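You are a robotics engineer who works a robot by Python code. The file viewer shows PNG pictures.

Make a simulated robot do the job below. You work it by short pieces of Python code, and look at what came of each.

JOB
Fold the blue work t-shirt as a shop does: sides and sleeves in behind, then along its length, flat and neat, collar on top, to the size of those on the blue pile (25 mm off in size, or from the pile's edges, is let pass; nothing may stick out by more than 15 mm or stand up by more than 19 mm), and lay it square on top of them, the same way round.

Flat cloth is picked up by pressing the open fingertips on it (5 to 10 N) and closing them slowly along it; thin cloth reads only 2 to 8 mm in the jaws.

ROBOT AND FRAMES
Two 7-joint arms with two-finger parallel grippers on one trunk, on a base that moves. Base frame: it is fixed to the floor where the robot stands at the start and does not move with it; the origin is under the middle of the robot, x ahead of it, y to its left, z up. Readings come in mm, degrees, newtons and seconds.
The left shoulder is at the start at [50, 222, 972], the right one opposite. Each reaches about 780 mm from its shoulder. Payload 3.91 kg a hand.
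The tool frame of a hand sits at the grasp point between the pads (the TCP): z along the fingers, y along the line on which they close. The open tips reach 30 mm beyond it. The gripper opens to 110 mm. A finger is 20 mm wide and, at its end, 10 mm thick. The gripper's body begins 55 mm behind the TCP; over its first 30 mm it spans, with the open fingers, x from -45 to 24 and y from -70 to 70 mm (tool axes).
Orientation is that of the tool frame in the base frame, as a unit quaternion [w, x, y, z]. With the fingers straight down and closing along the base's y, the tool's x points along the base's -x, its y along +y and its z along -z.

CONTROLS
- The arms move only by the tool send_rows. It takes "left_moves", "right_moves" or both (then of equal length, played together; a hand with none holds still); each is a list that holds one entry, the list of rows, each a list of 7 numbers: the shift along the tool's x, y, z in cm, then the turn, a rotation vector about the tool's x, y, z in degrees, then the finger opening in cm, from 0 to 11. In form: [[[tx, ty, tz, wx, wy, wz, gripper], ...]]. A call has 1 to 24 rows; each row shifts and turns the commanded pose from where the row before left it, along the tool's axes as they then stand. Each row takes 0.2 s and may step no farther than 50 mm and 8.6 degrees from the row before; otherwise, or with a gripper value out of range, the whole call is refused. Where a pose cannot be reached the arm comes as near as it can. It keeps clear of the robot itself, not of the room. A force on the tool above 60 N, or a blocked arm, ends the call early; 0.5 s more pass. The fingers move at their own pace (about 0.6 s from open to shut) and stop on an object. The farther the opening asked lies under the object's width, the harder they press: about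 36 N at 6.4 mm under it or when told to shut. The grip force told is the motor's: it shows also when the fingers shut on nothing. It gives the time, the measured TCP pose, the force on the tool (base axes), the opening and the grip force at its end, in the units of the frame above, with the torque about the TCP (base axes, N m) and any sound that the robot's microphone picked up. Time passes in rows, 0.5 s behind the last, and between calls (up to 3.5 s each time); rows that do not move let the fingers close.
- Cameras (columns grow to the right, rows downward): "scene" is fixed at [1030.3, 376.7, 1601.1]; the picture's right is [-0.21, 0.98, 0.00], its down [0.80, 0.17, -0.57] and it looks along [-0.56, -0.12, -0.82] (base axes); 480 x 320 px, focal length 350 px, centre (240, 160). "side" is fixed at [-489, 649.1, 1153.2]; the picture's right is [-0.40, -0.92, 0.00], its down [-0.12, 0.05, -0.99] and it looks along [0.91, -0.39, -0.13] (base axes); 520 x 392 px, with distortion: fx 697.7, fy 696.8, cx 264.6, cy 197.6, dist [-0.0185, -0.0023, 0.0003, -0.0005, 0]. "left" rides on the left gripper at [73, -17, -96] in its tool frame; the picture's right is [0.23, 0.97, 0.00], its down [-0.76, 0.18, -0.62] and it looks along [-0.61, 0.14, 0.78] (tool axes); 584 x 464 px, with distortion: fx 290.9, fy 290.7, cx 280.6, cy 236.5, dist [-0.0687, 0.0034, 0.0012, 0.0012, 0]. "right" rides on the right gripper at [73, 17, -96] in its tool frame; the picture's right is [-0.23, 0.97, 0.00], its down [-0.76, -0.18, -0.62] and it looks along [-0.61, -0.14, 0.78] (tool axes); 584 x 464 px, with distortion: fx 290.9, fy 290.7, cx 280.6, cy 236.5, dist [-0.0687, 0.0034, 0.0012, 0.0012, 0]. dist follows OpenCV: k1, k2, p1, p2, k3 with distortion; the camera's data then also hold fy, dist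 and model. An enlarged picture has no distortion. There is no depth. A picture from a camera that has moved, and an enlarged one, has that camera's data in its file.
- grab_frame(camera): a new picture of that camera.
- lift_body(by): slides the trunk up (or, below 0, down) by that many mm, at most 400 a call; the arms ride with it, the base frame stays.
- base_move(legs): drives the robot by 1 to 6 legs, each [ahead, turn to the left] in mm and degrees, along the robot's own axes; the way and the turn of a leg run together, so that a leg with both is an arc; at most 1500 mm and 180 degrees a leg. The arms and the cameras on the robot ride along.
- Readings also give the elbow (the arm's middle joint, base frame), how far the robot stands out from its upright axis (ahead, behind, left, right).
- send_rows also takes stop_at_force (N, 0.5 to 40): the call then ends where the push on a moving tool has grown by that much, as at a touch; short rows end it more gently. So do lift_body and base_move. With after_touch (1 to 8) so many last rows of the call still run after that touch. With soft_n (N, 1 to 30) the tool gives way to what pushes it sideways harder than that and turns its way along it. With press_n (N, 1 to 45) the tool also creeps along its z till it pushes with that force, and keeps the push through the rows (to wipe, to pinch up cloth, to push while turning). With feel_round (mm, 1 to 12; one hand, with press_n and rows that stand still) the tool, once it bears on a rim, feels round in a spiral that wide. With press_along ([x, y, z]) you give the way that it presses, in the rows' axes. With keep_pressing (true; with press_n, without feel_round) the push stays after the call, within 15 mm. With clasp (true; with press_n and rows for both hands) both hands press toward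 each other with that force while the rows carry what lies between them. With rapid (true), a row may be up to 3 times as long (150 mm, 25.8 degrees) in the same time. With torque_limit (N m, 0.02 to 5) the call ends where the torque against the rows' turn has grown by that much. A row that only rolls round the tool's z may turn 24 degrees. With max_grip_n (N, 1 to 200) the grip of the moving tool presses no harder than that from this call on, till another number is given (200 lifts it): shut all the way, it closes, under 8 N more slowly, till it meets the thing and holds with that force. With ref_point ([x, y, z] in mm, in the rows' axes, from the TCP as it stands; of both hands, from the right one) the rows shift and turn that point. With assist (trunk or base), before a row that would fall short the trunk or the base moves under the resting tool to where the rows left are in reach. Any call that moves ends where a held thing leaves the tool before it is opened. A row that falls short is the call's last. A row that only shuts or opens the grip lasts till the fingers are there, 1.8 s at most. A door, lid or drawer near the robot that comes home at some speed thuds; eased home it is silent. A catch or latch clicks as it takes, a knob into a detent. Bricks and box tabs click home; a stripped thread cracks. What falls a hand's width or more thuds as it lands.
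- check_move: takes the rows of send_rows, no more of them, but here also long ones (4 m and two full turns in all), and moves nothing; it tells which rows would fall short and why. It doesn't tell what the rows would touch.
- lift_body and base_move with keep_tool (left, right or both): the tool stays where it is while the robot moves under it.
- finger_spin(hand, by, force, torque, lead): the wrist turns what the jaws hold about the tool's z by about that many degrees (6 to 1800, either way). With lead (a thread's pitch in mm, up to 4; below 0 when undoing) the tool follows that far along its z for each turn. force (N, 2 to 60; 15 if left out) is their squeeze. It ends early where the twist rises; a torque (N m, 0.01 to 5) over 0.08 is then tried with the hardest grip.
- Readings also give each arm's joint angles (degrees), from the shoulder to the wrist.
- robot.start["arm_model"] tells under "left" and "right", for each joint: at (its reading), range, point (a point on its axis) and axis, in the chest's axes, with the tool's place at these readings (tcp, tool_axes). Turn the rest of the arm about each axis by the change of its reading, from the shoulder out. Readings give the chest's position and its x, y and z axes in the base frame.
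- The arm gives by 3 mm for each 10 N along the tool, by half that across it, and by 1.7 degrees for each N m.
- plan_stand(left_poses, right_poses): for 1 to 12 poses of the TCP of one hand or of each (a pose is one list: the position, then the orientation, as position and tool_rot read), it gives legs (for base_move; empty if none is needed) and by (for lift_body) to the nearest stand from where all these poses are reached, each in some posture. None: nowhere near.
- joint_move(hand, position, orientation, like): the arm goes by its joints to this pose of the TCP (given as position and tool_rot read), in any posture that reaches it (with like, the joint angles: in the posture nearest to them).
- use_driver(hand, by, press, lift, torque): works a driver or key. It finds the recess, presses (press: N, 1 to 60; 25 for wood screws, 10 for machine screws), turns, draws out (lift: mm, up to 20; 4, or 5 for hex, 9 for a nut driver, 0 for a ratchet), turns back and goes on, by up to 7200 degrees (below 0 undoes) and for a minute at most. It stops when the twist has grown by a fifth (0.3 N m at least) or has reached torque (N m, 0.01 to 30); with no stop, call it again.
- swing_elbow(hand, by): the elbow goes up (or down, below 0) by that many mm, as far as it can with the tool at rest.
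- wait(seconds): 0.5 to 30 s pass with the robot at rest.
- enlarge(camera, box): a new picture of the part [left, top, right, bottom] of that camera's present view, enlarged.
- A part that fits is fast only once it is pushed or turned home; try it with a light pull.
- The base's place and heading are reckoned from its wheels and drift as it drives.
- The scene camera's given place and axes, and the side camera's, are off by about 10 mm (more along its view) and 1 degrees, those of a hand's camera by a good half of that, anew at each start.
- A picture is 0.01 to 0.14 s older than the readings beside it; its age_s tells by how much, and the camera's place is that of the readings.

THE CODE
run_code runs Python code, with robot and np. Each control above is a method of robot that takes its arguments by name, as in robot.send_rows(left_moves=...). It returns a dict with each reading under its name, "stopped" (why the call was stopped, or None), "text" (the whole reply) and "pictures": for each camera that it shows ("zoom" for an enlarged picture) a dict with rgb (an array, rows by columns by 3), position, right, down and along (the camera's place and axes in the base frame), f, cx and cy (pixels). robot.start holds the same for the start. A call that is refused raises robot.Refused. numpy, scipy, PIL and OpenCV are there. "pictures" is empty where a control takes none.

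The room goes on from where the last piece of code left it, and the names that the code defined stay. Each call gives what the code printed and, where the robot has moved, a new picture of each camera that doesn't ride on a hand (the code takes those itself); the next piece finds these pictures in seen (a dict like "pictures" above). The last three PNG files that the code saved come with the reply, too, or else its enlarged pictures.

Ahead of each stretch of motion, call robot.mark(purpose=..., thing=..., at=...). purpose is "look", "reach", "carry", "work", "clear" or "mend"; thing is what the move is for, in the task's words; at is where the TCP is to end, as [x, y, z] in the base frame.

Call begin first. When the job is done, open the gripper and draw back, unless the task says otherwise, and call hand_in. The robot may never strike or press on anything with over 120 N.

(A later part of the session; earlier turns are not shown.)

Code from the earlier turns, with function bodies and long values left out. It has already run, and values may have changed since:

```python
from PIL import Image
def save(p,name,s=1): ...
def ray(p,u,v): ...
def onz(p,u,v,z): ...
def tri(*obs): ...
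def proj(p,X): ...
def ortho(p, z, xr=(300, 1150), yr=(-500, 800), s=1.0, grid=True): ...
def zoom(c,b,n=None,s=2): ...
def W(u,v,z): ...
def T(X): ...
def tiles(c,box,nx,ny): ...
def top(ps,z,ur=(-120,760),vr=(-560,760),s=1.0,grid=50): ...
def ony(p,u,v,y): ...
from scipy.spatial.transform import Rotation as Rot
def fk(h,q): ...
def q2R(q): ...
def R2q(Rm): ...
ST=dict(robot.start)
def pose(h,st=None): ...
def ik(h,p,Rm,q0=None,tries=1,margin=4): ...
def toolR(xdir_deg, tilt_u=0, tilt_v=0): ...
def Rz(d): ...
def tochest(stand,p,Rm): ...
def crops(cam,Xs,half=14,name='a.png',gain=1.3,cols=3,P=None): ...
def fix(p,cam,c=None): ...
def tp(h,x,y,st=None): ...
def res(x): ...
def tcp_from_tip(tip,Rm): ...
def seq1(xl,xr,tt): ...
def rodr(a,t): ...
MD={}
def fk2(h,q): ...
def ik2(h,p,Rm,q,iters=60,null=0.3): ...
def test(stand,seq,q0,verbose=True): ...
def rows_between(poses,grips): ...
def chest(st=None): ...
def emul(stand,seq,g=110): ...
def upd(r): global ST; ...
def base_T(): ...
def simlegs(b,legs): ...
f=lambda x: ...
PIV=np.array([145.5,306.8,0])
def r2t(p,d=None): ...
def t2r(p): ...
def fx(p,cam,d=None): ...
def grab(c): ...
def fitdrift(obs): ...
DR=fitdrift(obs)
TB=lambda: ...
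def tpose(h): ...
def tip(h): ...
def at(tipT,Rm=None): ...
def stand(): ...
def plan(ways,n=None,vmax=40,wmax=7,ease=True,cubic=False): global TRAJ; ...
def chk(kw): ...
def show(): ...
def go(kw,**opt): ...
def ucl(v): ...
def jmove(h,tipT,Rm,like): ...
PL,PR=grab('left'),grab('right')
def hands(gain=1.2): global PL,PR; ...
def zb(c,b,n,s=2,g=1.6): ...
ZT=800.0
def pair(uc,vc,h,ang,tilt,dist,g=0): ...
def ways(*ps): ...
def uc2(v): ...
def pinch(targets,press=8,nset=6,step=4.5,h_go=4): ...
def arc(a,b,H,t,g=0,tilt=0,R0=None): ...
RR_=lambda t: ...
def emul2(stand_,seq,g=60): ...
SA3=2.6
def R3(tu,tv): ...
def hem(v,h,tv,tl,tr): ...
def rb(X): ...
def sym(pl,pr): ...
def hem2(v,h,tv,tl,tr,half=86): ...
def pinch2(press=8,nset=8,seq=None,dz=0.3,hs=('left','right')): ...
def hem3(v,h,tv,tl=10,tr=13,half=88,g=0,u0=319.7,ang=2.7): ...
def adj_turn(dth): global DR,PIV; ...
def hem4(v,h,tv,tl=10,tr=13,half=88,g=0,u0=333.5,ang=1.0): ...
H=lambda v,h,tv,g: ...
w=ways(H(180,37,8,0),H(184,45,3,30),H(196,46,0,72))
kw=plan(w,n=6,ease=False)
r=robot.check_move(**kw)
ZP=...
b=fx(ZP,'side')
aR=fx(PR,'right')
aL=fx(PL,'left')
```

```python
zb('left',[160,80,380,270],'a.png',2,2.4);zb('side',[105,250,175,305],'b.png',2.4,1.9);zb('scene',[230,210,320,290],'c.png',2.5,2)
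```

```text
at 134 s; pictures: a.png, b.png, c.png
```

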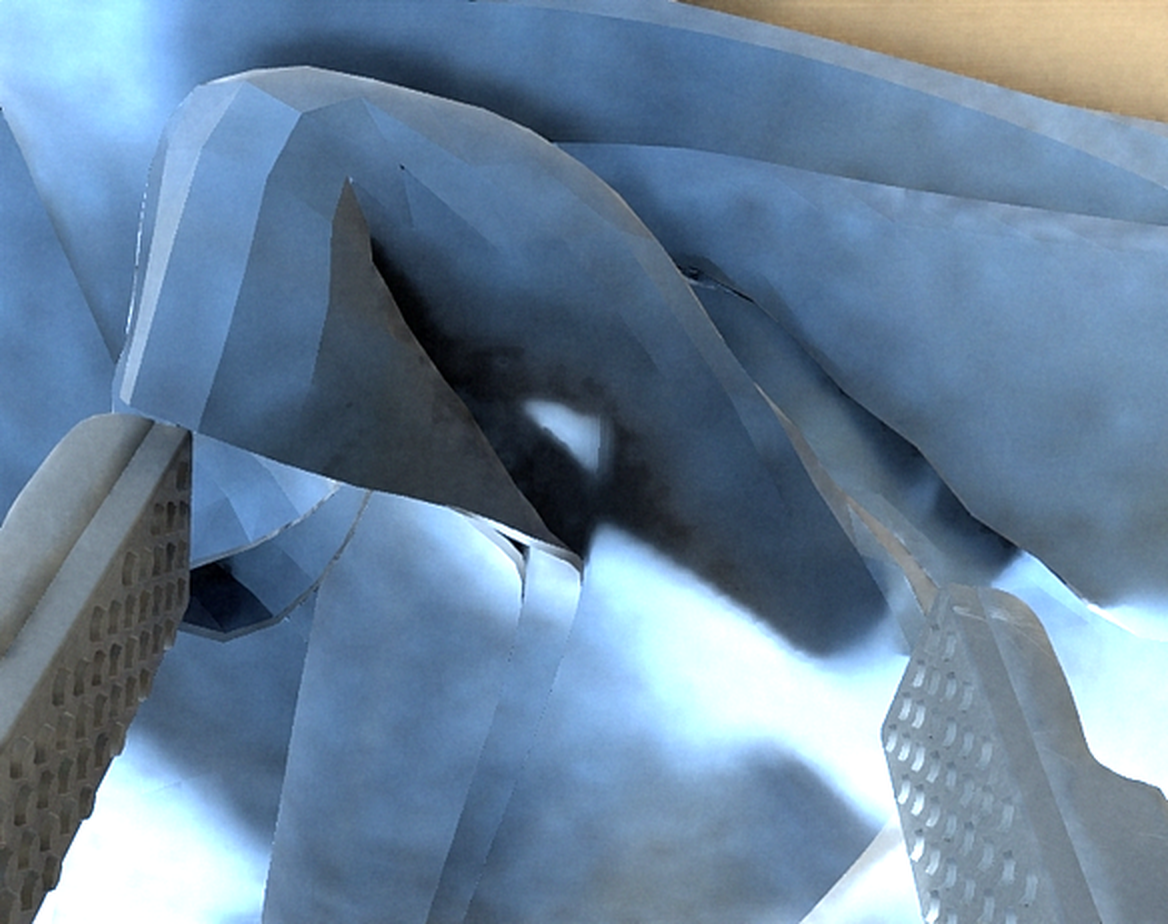

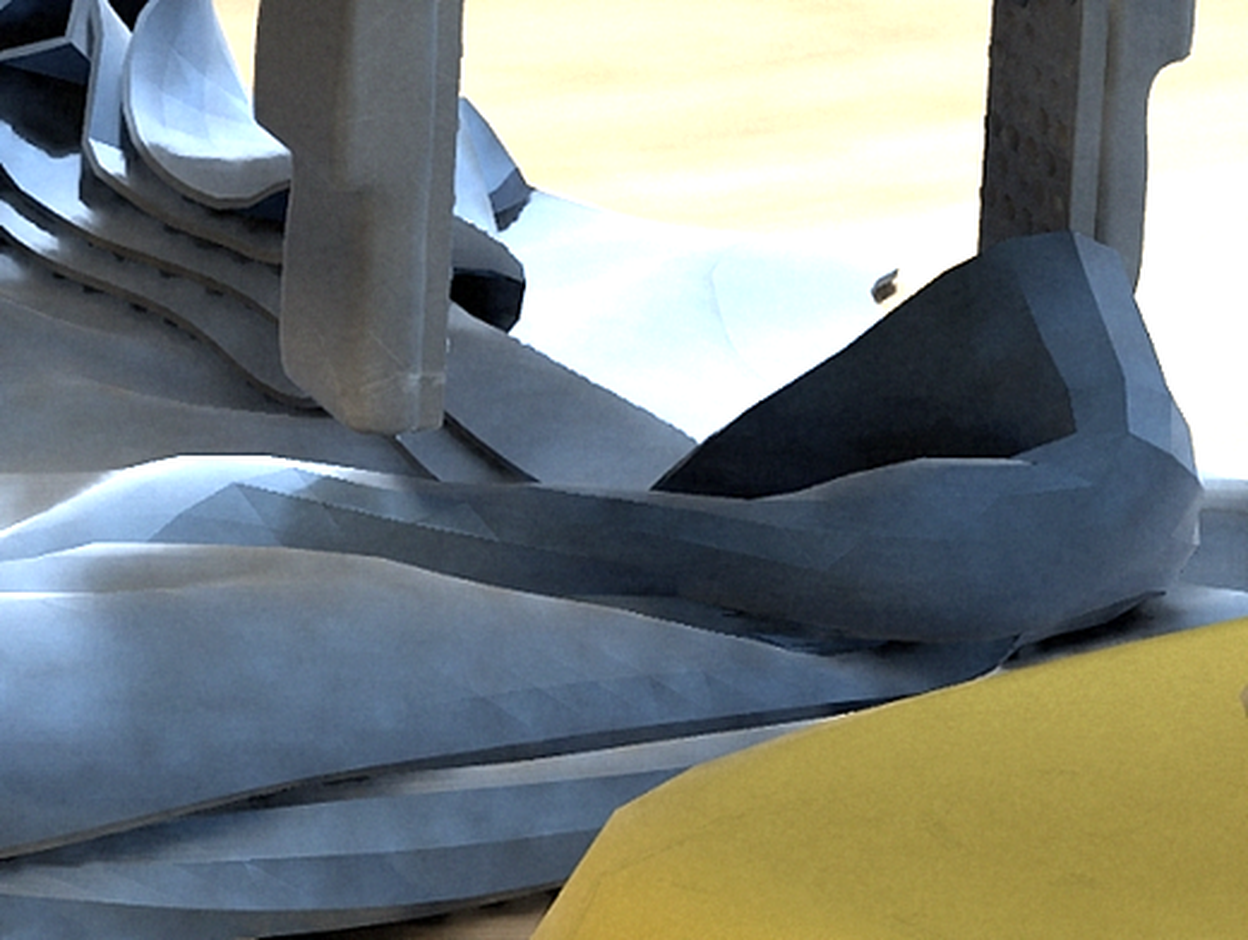

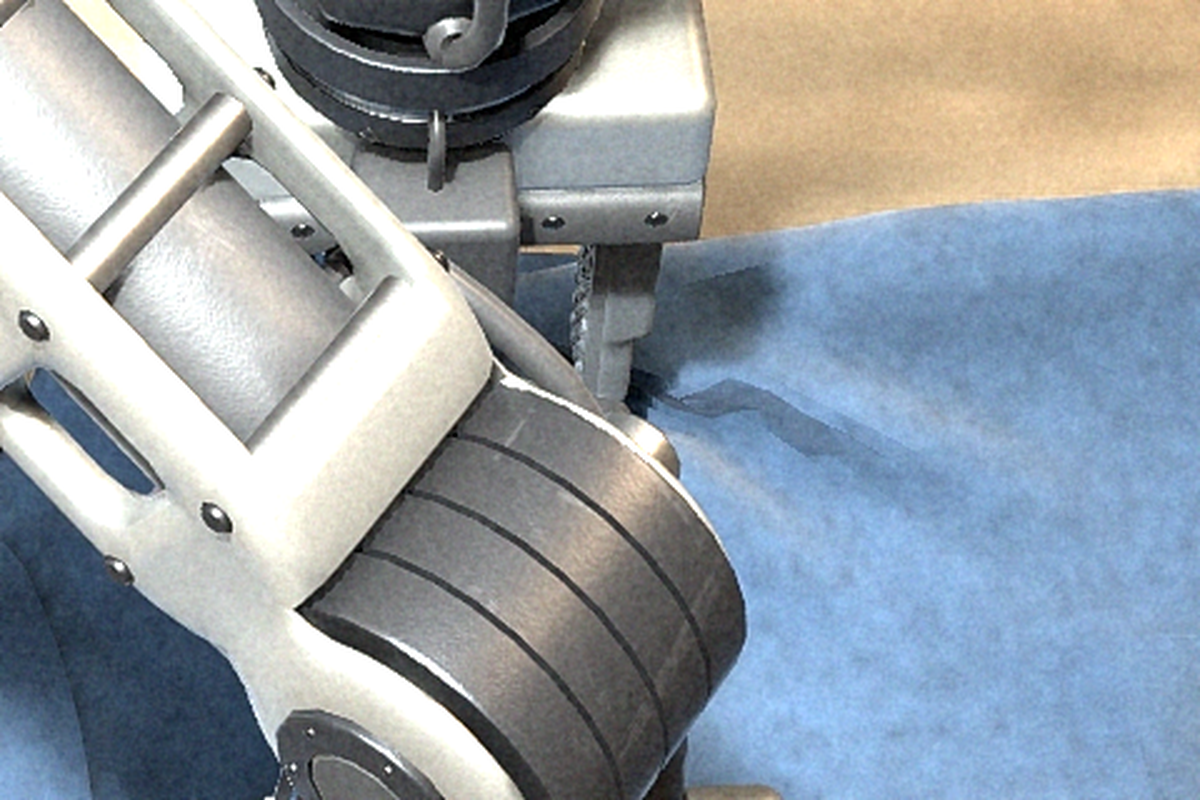

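```python
f=lambda t,tv:Rz(1.0-SA3)@R3(t,tv)
w={'left':[((250,185,843),f(9,0),92),((250,182,830),f(8,0),92),((240,150,826),f(5,-4),68),((228,120,822),f(3,-10),44),((220,96,821),f(2,-15),26),((222,96,845),f(2,-14),30),((232,135,895),f(5,-5),55)],
   'right':[((428,190,843),f(13,0),92),((431,186,830),f(13,0),92),((437,153,827),f(13,-2),68),((442,122,826),f(13,-5),44),((444,96,826),f(13,-8),26),((444,96,848),f(13,-8),30),((440,135,895),f(15,-3),55)]}
kw=plan(w,n=24)
r=robot.check_move(**kw);print(r['text'])
if 'every row is in reach' in r['text']:
    go(kw);hands(1.5);ZP=zb('side',[0,230,190,330],'c.png',2.6,1.5)
```

```text
left rows 24 max step 12 mm 1.6 deg
right rows 24 max step 11 mm 1.0 deg
every row is in reach
TEXT ["left joints allow a turn about the tool's z of: [250.0, -90.0]", "right joints allow a turn about the tool's z of: [310.0, -40.0]"]
left tip [231.6 135.3 895.2] z-axis [ 0.09 -0.09 -0.99] w 53.5 gf 0.1 F [-1.8 -0.7 -2. ] q [82.2, -13.8, -100.5, 68.6, 82.0, -73.3, 81.8] elbow [ 142.  429. 1169.]
right tip [440.3 135.2 894.5] z-axis [ 0.25 -0.05 -0.97] w 53.8 gf 0.0 F [ 3.2 -1.6  0.1] q [87.9, 24.1, -108.3, 64.3, -96.9, 63.7, -132.8] elbow [ 171.  -28. 1194.]
stand [-179.8  274.4    4.   238.6] t 139.4 stopped None
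at 139 s; pictures: scene, side, a.png, b.png, c.png
```

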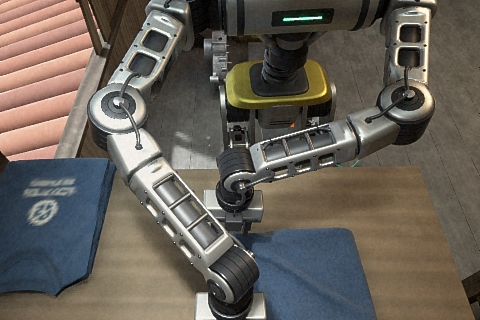

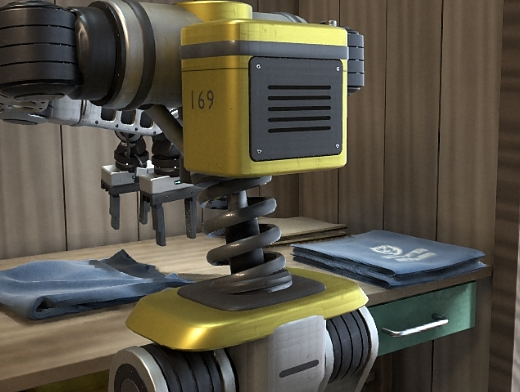

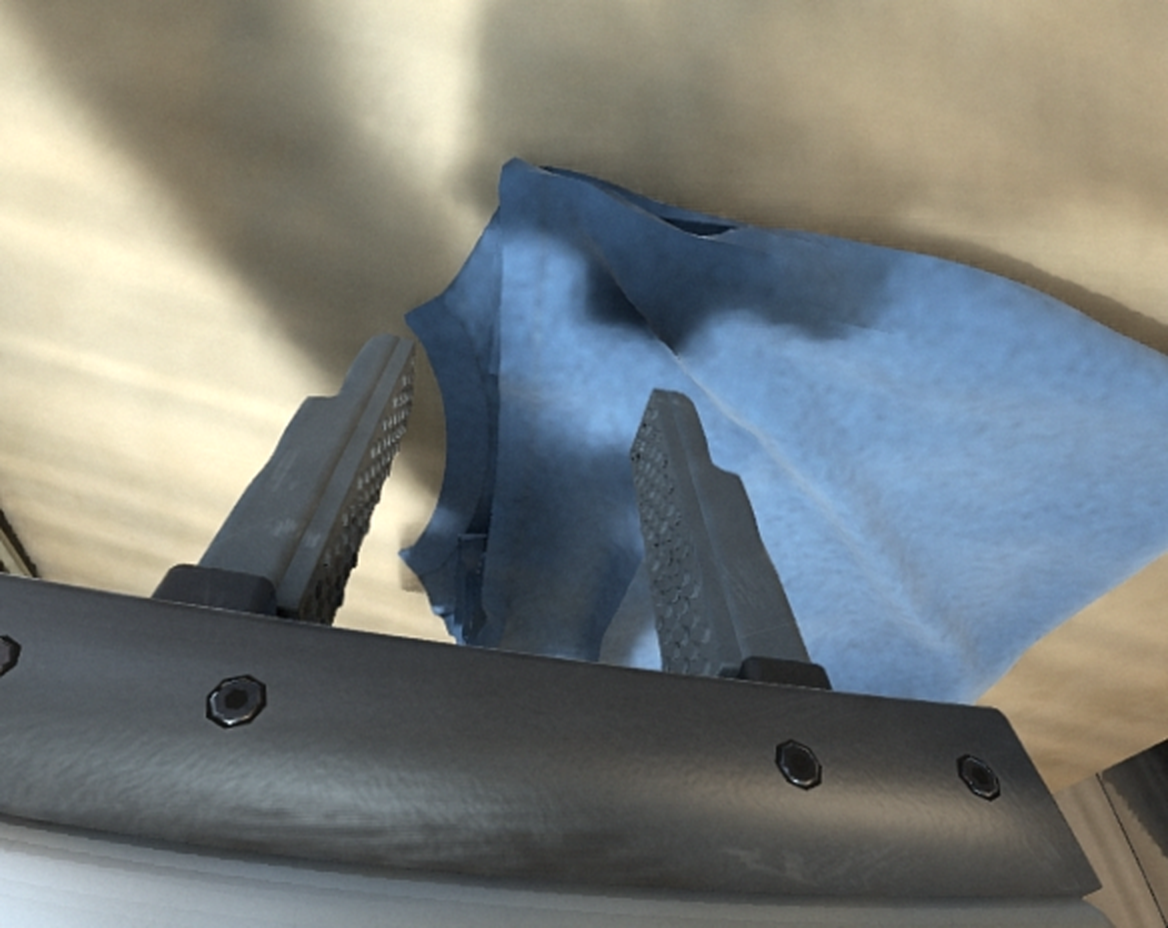

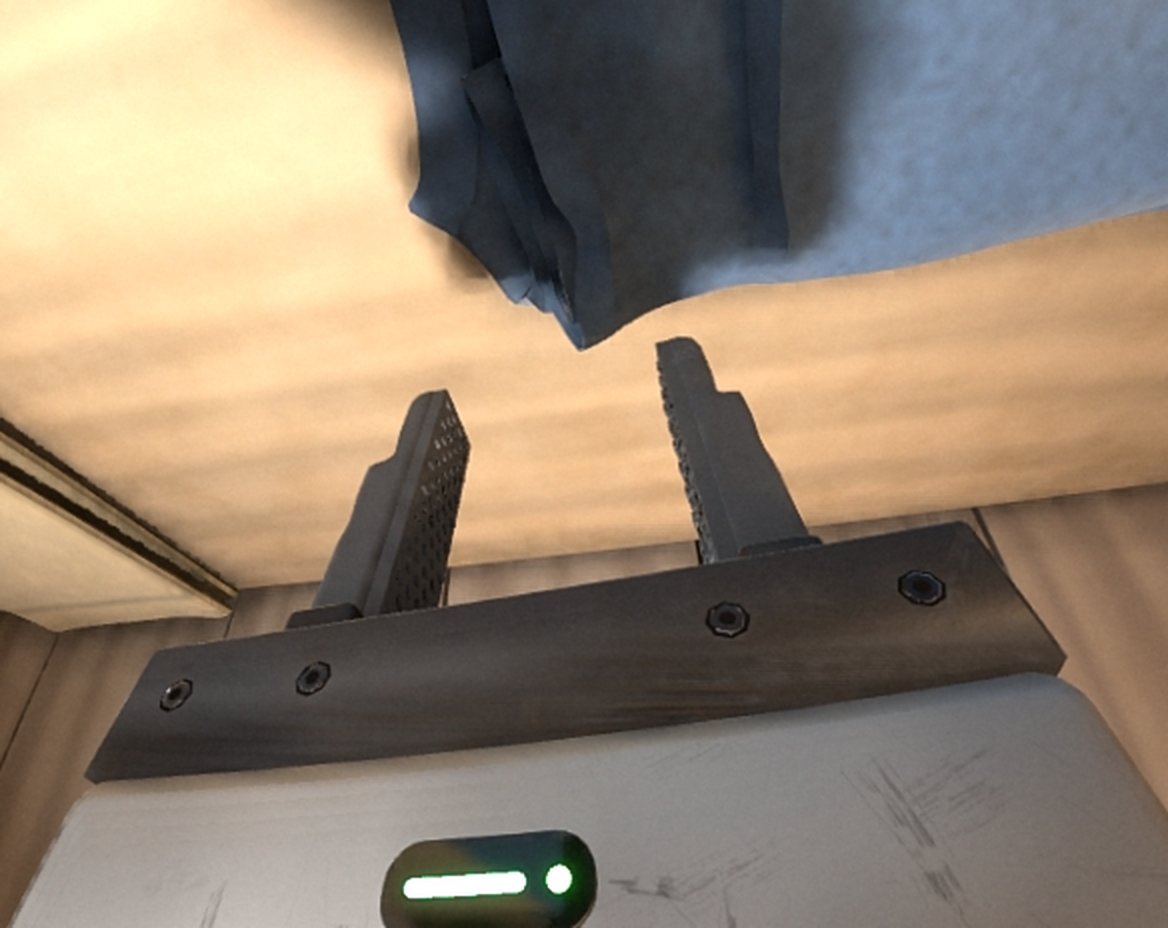

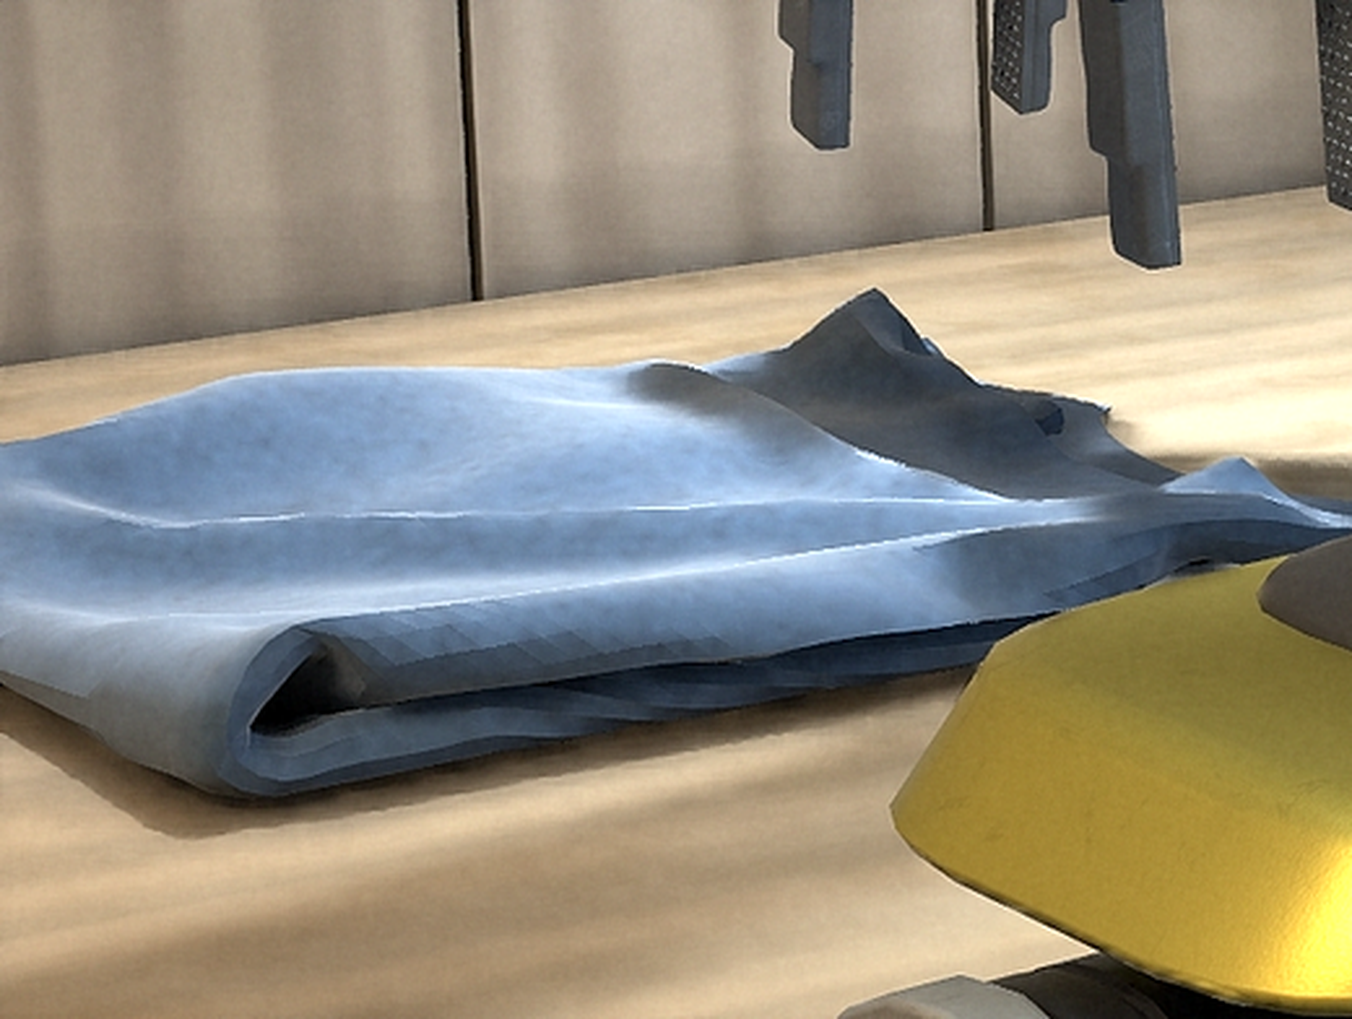

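```python
b=fx(ZP,'side');aR=fx(PR,'right');aL=fx(PL,'left')
X,e=tri((aR,583/2,349/2),(b,875/2.6,290/2.6));print('far hem corner',T(X).round(1),e)
X,e=tri((aR,411/2,208/2),(b,1108/2.6,408/2.6),(aL,399/2,553/2));print('far neck',T(X).round(1),e)
X,e=tri((aR,518/2,304/2),(b,928/2.6,340/2.6));print('far shoulder',T(X).round(1),e)
TS=[fx(p,'scene') for p in tiles('scene',[170,190,430,320],2,1)]
A_=top(TS,818,(150,400),(20,480),2.2);B_=top(aL,818,(150,520),(20,480),2.2);C_=top(aR,818,(330,520),(20,480),2.2)
Image.fromarray(np.clip(np.vstack([A_,B_])*1.4,0,255).astype(np.uint8)).save('a.png')
Image.fromarray(np.clip(C_*1.6,0,255).astype(np.uint8)).save('b.png')
zb('right',[190,0,410,190],'c.png',2,2.6);
```

```text
far hem corner [476.1 136.6 836.1] [0.5, 0.5]
far neck [427.3  83.8 801. ] [0.1, 0.6, 0.5]
far shoulder [465.9 118.8 819.5] [4.5, 4.5]
at 139 s; pictures: a.png, b.png, c.png
```

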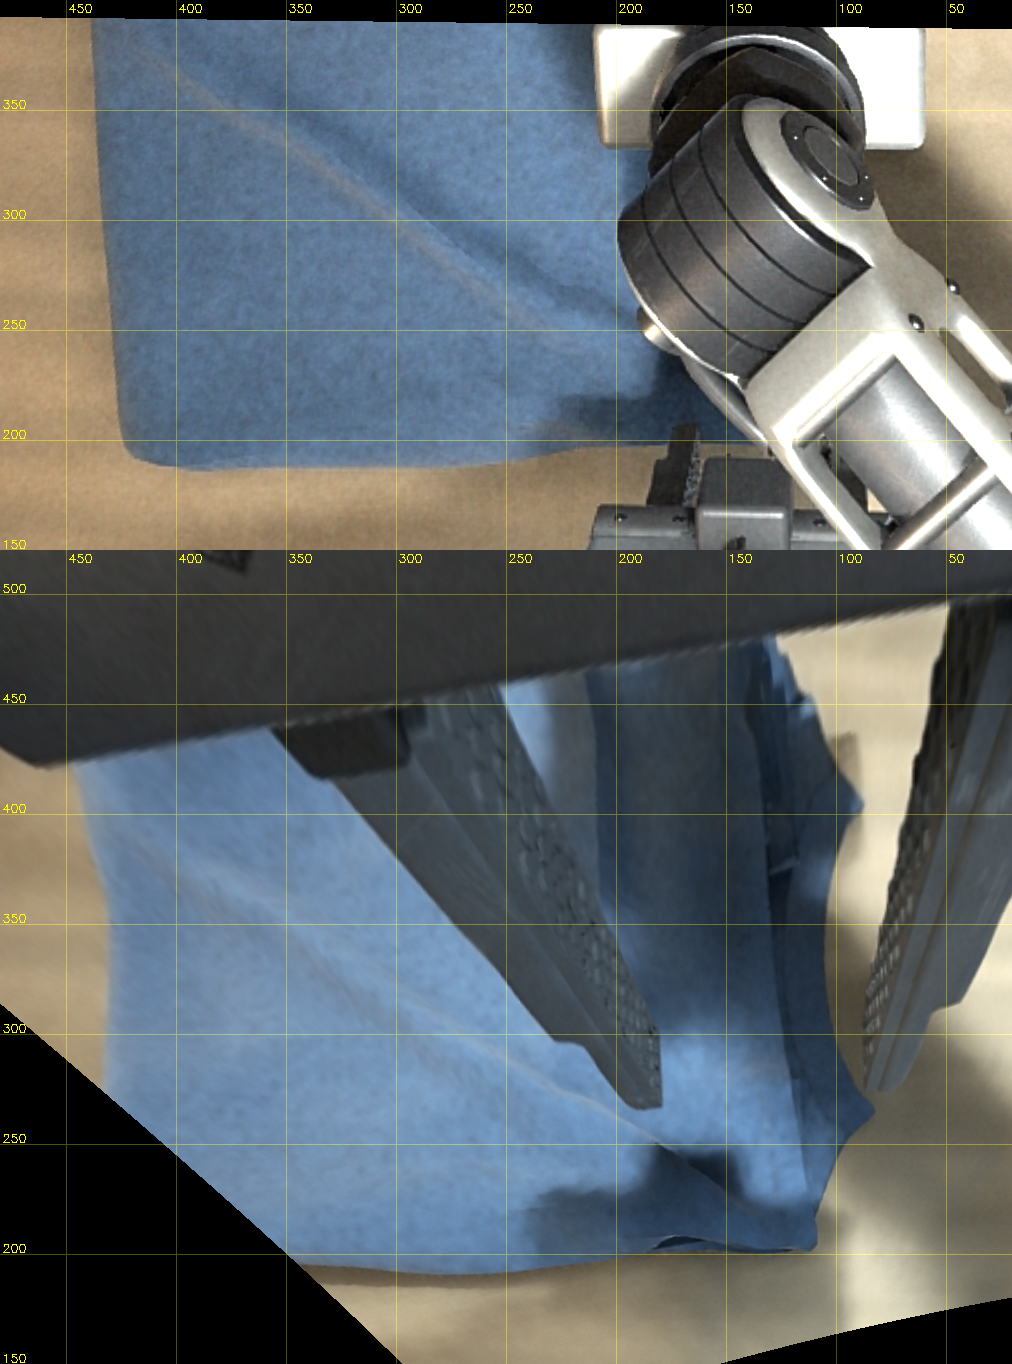

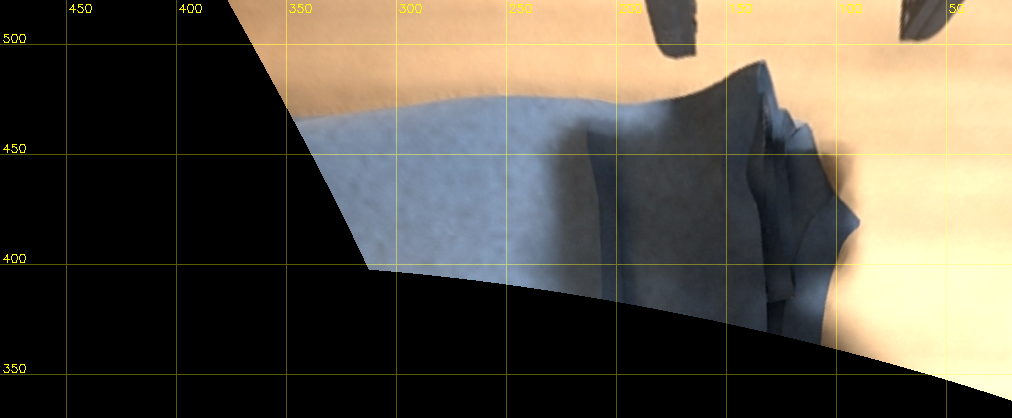

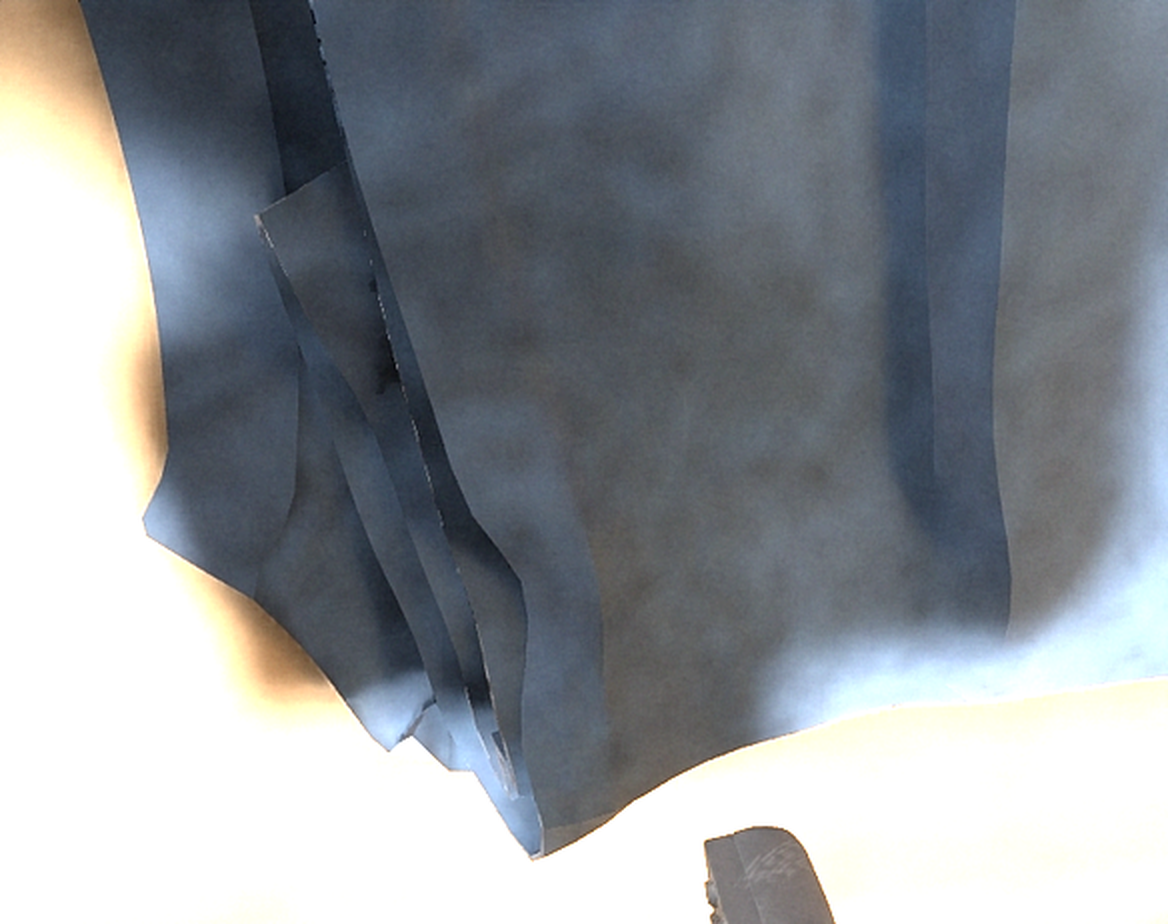

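```python
import inspect
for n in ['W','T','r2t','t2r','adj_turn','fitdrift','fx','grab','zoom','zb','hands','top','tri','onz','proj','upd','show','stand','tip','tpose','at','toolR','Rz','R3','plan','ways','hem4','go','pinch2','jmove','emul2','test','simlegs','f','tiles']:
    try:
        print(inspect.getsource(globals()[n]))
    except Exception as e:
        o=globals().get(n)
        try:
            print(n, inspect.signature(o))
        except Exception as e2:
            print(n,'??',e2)
show()
print(stand())
```

```text
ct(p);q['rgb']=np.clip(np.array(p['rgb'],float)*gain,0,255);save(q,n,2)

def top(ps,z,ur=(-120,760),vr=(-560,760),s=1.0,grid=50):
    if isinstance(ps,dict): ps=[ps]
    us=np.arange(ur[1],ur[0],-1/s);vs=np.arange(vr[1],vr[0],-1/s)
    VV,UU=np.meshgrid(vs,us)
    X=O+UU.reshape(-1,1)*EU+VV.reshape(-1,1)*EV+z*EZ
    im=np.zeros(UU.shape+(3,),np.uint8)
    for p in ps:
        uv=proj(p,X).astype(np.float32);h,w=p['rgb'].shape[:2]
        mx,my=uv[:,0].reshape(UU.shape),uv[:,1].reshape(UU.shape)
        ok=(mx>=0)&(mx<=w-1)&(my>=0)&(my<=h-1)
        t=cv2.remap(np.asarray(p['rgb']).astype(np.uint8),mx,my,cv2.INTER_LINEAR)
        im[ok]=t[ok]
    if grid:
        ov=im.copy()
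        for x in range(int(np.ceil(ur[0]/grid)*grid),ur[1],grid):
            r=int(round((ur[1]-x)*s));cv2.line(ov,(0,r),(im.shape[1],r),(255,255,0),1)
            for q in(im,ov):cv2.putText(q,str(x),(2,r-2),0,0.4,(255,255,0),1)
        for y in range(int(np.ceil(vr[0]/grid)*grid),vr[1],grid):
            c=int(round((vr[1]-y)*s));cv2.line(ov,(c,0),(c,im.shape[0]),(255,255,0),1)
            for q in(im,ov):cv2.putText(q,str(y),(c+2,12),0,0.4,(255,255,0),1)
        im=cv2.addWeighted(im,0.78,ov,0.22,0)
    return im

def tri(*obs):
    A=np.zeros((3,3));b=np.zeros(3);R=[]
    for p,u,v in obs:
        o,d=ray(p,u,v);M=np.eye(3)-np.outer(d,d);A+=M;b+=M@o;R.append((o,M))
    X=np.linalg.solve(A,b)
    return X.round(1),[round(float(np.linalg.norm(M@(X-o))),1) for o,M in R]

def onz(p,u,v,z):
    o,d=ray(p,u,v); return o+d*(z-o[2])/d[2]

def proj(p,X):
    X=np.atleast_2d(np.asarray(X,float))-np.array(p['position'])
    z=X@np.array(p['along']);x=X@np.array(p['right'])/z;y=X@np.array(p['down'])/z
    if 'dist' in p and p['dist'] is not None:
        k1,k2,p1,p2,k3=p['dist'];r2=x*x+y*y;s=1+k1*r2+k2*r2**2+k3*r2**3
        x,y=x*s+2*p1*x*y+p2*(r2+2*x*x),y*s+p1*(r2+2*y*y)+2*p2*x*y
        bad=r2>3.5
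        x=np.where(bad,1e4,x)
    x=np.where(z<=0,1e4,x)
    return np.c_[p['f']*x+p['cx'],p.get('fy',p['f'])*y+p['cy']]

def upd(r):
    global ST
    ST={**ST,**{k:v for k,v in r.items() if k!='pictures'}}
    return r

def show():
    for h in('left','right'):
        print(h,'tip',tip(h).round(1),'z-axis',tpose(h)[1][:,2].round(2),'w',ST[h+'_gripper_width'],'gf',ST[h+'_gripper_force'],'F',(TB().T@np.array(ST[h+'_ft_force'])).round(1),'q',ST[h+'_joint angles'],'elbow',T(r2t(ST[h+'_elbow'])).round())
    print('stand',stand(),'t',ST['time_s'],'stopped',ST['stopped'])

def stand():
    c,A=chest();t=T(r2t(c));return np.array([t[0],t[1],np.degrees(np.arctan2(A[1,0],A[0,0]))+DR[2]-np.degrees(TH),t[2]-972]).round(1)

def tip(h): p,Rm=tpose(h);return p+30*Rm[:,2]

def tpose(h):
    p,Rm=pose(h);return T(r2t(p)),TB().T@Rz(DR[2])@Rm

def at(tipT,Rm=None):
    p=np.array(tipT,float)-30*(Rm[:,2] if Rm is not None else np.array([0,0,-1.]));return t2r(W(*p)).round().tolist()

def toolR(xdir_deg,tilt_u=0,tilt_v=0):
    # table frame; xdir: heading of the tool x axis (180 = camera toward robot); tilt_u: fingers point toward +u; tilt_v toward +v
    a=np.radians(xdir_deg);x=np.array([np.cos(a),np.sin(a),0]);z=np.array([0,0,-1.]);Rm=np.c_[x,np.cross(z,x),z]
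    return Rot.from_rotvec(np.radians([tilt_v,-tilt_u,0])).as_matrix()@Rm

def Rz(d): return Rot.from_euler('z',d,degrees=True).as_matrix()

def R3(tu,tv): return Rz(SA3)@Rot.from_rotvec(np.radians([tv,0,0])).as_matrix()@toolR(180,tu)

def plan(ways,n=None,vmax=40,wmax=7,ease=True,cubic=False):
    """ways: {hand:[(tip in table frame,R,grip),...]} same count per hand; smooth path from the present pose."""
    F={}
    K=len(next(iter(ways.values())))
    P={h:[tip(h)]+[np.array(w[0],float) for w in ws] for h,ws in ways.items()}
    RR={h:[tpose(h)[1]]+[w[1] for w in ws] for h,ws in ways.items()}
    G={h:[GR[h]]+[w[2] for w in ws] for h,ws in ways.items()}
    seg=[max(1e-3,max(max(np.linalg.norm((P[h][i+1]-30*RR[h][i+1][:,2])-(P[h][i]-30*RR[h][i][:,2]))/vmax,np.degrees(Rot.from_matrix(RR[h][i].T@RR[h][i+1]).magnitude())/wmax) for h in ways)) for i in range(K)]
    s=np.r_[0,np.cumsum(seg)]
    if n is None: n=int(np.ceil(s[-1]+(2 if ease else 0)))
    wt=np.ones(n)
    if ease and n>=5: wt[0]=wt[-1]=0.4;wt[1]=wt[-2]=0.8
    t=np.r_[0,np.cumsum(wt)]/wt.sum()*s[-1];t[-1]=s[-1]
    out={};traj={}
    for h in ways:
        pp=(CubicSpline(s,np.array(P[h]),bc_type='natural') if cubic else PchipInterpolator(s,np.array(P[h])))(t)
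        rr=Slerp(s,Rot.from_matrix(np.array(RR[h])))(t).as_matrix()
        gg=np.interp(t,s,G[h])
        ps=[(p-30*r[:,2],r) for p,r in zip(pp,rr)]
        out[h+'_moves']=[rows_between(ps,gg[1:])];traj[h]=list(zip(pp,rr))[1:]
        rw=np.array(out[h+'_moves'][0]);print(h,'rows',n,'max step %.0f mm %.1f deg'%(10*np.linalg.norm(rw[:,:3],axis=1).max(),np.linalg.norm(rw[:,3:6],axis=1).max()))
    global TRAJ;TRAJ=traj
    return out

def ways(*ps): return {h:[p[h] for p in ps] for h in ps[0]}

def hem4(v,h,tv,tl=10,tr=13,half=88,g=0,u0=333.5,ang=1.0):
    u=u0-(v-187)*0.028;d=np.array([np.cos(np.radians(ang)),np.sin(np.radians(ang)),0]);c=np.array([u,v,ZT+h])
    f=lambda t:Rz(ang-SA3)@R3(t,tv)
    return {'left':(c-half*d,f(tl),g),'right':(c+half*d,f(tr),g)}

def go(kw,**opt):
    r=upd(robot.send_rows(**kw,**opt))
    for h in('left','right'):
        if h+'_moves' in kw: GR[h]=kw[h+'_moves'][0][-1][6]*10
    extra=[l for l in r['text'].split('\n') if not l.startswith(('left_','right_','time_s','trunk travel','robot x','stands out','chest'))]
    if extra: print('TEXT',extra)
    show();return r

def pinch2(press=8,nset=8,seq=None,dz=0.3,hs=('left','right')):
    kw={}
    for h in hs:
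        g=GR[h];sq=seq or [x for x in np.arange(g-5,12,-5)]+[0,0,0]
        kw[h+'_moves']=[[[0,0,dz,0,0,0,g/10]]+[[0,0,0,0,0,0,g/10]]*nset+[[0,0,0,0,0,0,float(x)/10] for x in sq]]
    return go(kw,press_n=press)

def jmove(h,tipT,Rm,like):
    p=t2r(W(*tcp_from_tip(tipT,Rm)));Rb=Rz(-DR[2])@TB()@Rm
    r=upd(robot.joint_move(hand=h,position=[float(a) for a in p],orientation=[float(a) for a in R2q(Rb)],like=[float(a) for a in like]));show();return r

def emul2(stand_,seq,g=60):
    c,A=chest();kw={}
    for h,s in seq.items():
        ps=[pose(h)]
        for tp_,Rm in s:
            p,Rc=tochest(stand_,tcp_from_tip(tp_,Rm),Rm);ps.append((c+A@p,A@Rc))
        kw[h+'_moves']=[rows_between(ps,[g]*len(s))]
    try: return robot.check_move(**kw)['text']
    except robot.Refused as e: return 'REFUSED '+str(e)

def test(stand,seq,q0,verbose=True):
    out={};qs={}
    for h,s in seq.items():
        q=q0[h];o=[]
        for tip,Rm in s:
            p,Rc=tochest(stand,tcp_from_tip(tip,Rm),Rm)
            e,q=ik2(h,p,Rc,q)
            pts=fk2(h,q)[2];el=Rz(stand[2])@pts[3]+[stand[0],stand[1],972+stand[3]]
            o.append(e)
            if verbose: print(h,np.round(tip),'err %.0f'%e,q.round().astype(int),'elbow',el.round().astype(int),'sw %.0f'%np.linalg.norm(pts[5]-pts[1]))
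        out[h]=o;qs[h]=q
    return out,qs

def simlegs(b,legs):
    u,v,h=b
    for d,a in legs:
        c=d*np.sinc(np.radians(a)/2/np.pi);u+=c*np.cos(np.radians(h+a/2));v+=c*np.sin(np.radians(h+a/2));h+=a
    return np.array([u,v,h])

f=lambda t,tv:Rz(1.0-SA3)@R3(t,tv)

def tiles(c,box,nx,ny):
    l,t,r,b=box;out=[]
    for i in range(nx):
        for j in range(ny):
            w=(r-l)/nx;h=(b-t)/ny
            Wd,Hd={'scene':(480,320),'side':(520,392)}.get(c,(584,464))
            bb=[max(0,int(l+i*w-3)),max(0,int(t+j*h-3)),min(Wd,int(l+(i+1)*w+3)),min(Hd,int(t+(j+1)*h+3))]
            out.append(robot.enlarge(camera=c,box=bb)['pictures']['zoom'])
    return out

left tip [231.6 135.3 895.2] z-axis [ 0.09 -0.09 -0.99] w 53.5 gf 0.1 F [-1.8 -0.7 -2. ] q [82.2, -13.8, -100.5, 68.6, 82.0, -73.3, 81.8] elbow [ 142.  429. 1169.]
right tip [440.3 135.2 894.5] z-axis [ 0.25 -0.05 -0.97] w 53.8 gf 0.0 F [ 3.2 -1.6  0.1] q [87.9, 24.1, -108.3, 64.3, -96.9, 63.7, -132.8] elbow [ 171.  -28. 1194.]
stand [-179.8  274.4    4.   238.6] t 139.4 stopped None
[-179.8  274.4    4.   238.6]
at 139 s; pictures: none, as the robot has not moved
```

```python
hands(1.0)
zb('scene',[0,0,480,320],'c.png',2.5,1.0)
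print(DR,PIV)
```

```text
[12.66139341  0.98741725 -0.03045596] [296.6 344.4   0. ]
at 139 s; pictures: a.png, b.png, c.png
```

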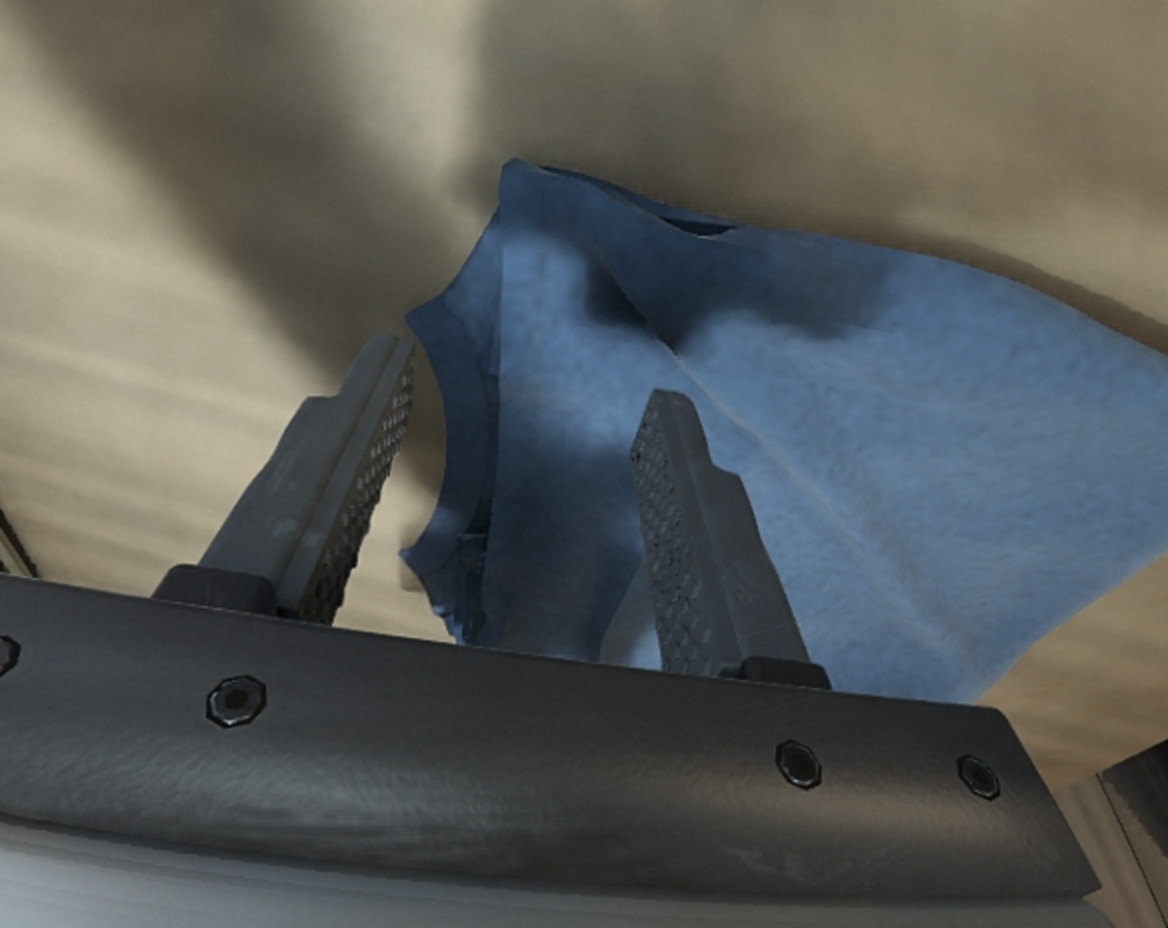

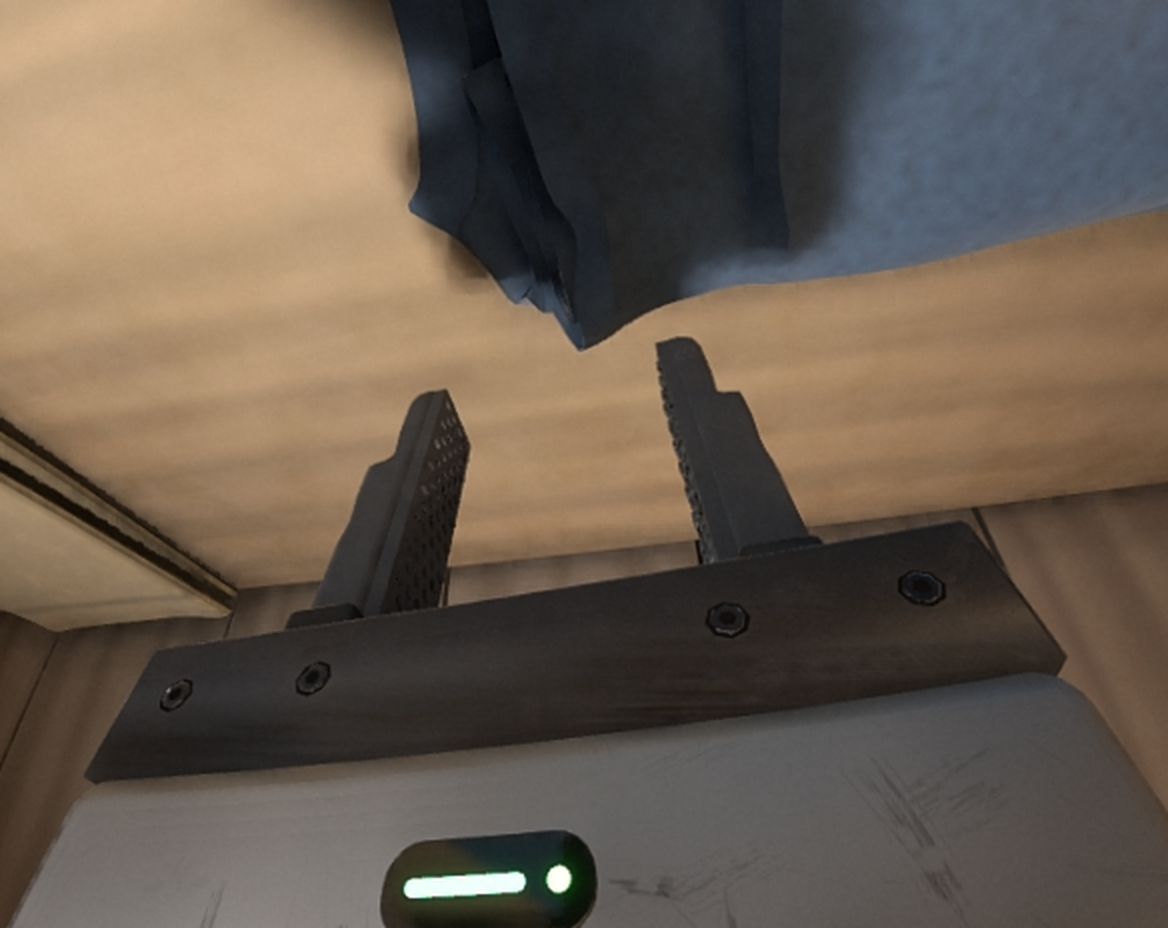

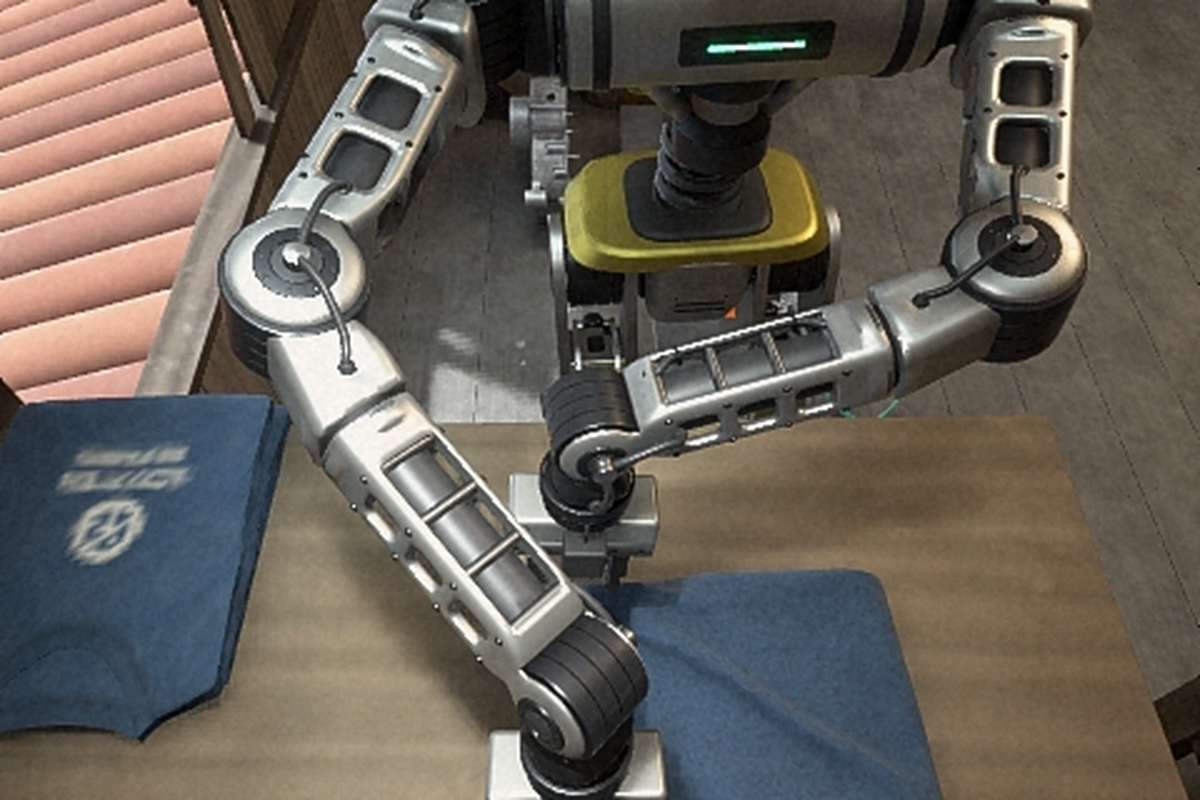

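```python
print(MD['left'][4].T, MD['right'][4].T)
print({k:v for k,v in ST.items() if 'stand' in k or 'trunk' in k or 'robot' in k})
print(ST['text'][-900:])
print('start',T([0,0,0]))
p,Rm,pts,axs=fk2('left',ST['left_joint angles']);print(pts.round(),p.round(),np.linalg.norm(pts[3]-pts[1]),np.linalg.norm(pts[5]-pts[3]),np.linalg.norm(p-pts[5]))
def RP(phi,yaw=0,lean=0):
    a=np.radians(phi);z=np.array([np.cos(a),0,-np.sin(a)]);x=np.array([0,1.,0])
    return Rz(yaw)@np.c_[x,np.cross(z,x),z]@Rot.from_euler('y',lean,degrees=True).as_matrix()
q0={h:ST[h+'_joint angles'] for h in('left','right')}
def slide(s,c0=(333,270),c1=(112,170),half=88,z=815,g=100,tl=(5,5),tr=(12,5),a0=1.0,a1=-90):
    c=np.array(c0)*(1-s)+np.array(c1)*s;a=a0*(1-s)+a1*s;d=Rz(a)[:,0]
    c=np.r_[c,z]
    return {'left':(c-half*d,Rz(a)@toolR(180,tl[0]*(1-s)+tl[1]*s),g),'right':(c+half*d,Rz(a)@toolR(180,tr[0]*(1-s)+tr[1]*s),g)}
sq=ways(*[slide(s) for s in np.linspace(0,1,7)])
sq={h:[w[:2] for w in sq[h]] for h in sq}
o,q1=test(stand(),sq,q0)
print(emul2(stand(),sq))
Image.fromarray(np.asarray(grab('side')['rgb']).astype(np.uint8)).resize((1040,784)).save('a.png')
```

```text
[[ -66.  -23. -147.    2. -164. -115. -172.]
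 [ 170.  147.  147.  144.  164.  115.  172.]] [[ -66.  -23. -147.    2. -164. -115. -172.]
 [ 170.  147.  147.  144.  164.  115.  172.]]
{'trunk travel left (down, up)': [-453.0, 29.0], 'robot x, y, heading': [296.8, 343.5, 15.7], 'stands out': [630.0, 290.0, 290.0, 400.0]}

left_ft_force: [-1.6, -1.1, -2.0]
left_ft_torque: [0.16, -0.41, 0.03]
left_gripper_width: 53.5
left_gripper_force: 0.1
left_joint angles: [82.2, -13.8, -100.5, 68.6, 82.0, -73.3, 81.8]
left_elbow: [579.0, 562.0, 1169.0]
right_position: [924.2, 335.9, 923.5]
right_tool_rot: [0.13, -0.115, 0.985, -0.013]
right_ft_force: [3.5, -0.9, 0.1]
right_ft_torque: [0.24, 0.27, -0.17]
right_gripper_width: 53.8
right_gripper_force: 0.0
right_joint angles: [87.9, 24.1, -108.3, 64.3, -96.9, 63.7, -132.8]
right_elbow: [702.0, 121.0, 1194.0]
left joints allow a turn about the tool's z of: [250.0, -90.0]
right joints allow a turn about the tool's z of: [310.0, -40.0]
trunk travel left (down, up): [-453.0, 29.0]
robot x, y, heading: [296.8, 343.5, 15.7]
stands out: [630.0, 290.0, 290.0, 400.0]
chest position: [296.5, 344.4, 1210.6]
chest axes: [[0.9618, 0.2739, 0.0], [-0.2739, 0.9618, 0.0], [0.0, 0.0, 1.0]]
start [-5.53349307e+02  2.54326456e-14  0.00000000e+00]
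[[  50.  158.    0.]
 [  50.  222.    0.]
 [ 136.  201.  -12.]
 [ 331.  132.  -42.]
 [ 361.   45.  -61.]
 [ 383. -147.  -97.]
 [ 387. -152. -152.]] [ 398. -165. -286.] 298.2965654471638 288.69625087180606 190.0006581632725
left [245. 268. 815.] err 0 [  74    5 -104   81   71  -72   78] elbow [ 139  528 1124] sw 472
left [211. 275. 815.] err 0 [  72   10 -103   91   66  -73   69] elbow [ 132  550 1114] sw 440
left [183. 280. 815.] err 0 [  70   13 -102   98   64  -74   57] elbow [ 126  566 1106] sw 415
left [160. 282. 815.] err 0 [  69   15 -102  103   62  -75   45] elbow [ 121  575 1101] sw 397
left [141. 279. 815.] err 0 [  68   15 -102  105   61  -75   32] elbow [ 119  578 1096] sw 386
left [126. 272. 815.] err 0 [  67   14 -102  107   61  -75   19] elbow [ 118  573 1092] sw 382
left [112. 258. 815.] err 0 [  66   12 -102  106   62  -76    5] elbow [ 120  561 1088] sw 383
right [421. 272. 815.] err 0 [  75    1 -102   40 -100   62 -132] elbow [ 170   93 1128] sw 564
right [381. 232. 815.] err 0 [  76   12 -103   61 -107   66 -106] elbow [ 172   31 1133] sw 524
right [336. 194. 815.] err 0 [  75   22 -102   78 -111   71  -84] elbow [ 164  -19 1134] sw 481
right [285. 158. 815.] err 0 [  74   31 -102   92 -114   74  -64] elbow [ 147  -64 1132] sw 435
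right [230. 127. 815.] err 0 [  71   40 -101  105 -116   77  -45] elbow [ 124 -104 1130] sw 387
right [172. 102. 815.] err 0 [  68   48 -101  117 -120   79  -26] elbow [  94 -139 1126] sw 338
right [112.  82. 815.] err 0 [  62   56 -101  128 -125   80   -7] elbow [  60 -169 1122] sw 291
every row is in reach
at 139 s; pictures: scene, side, a.png
```

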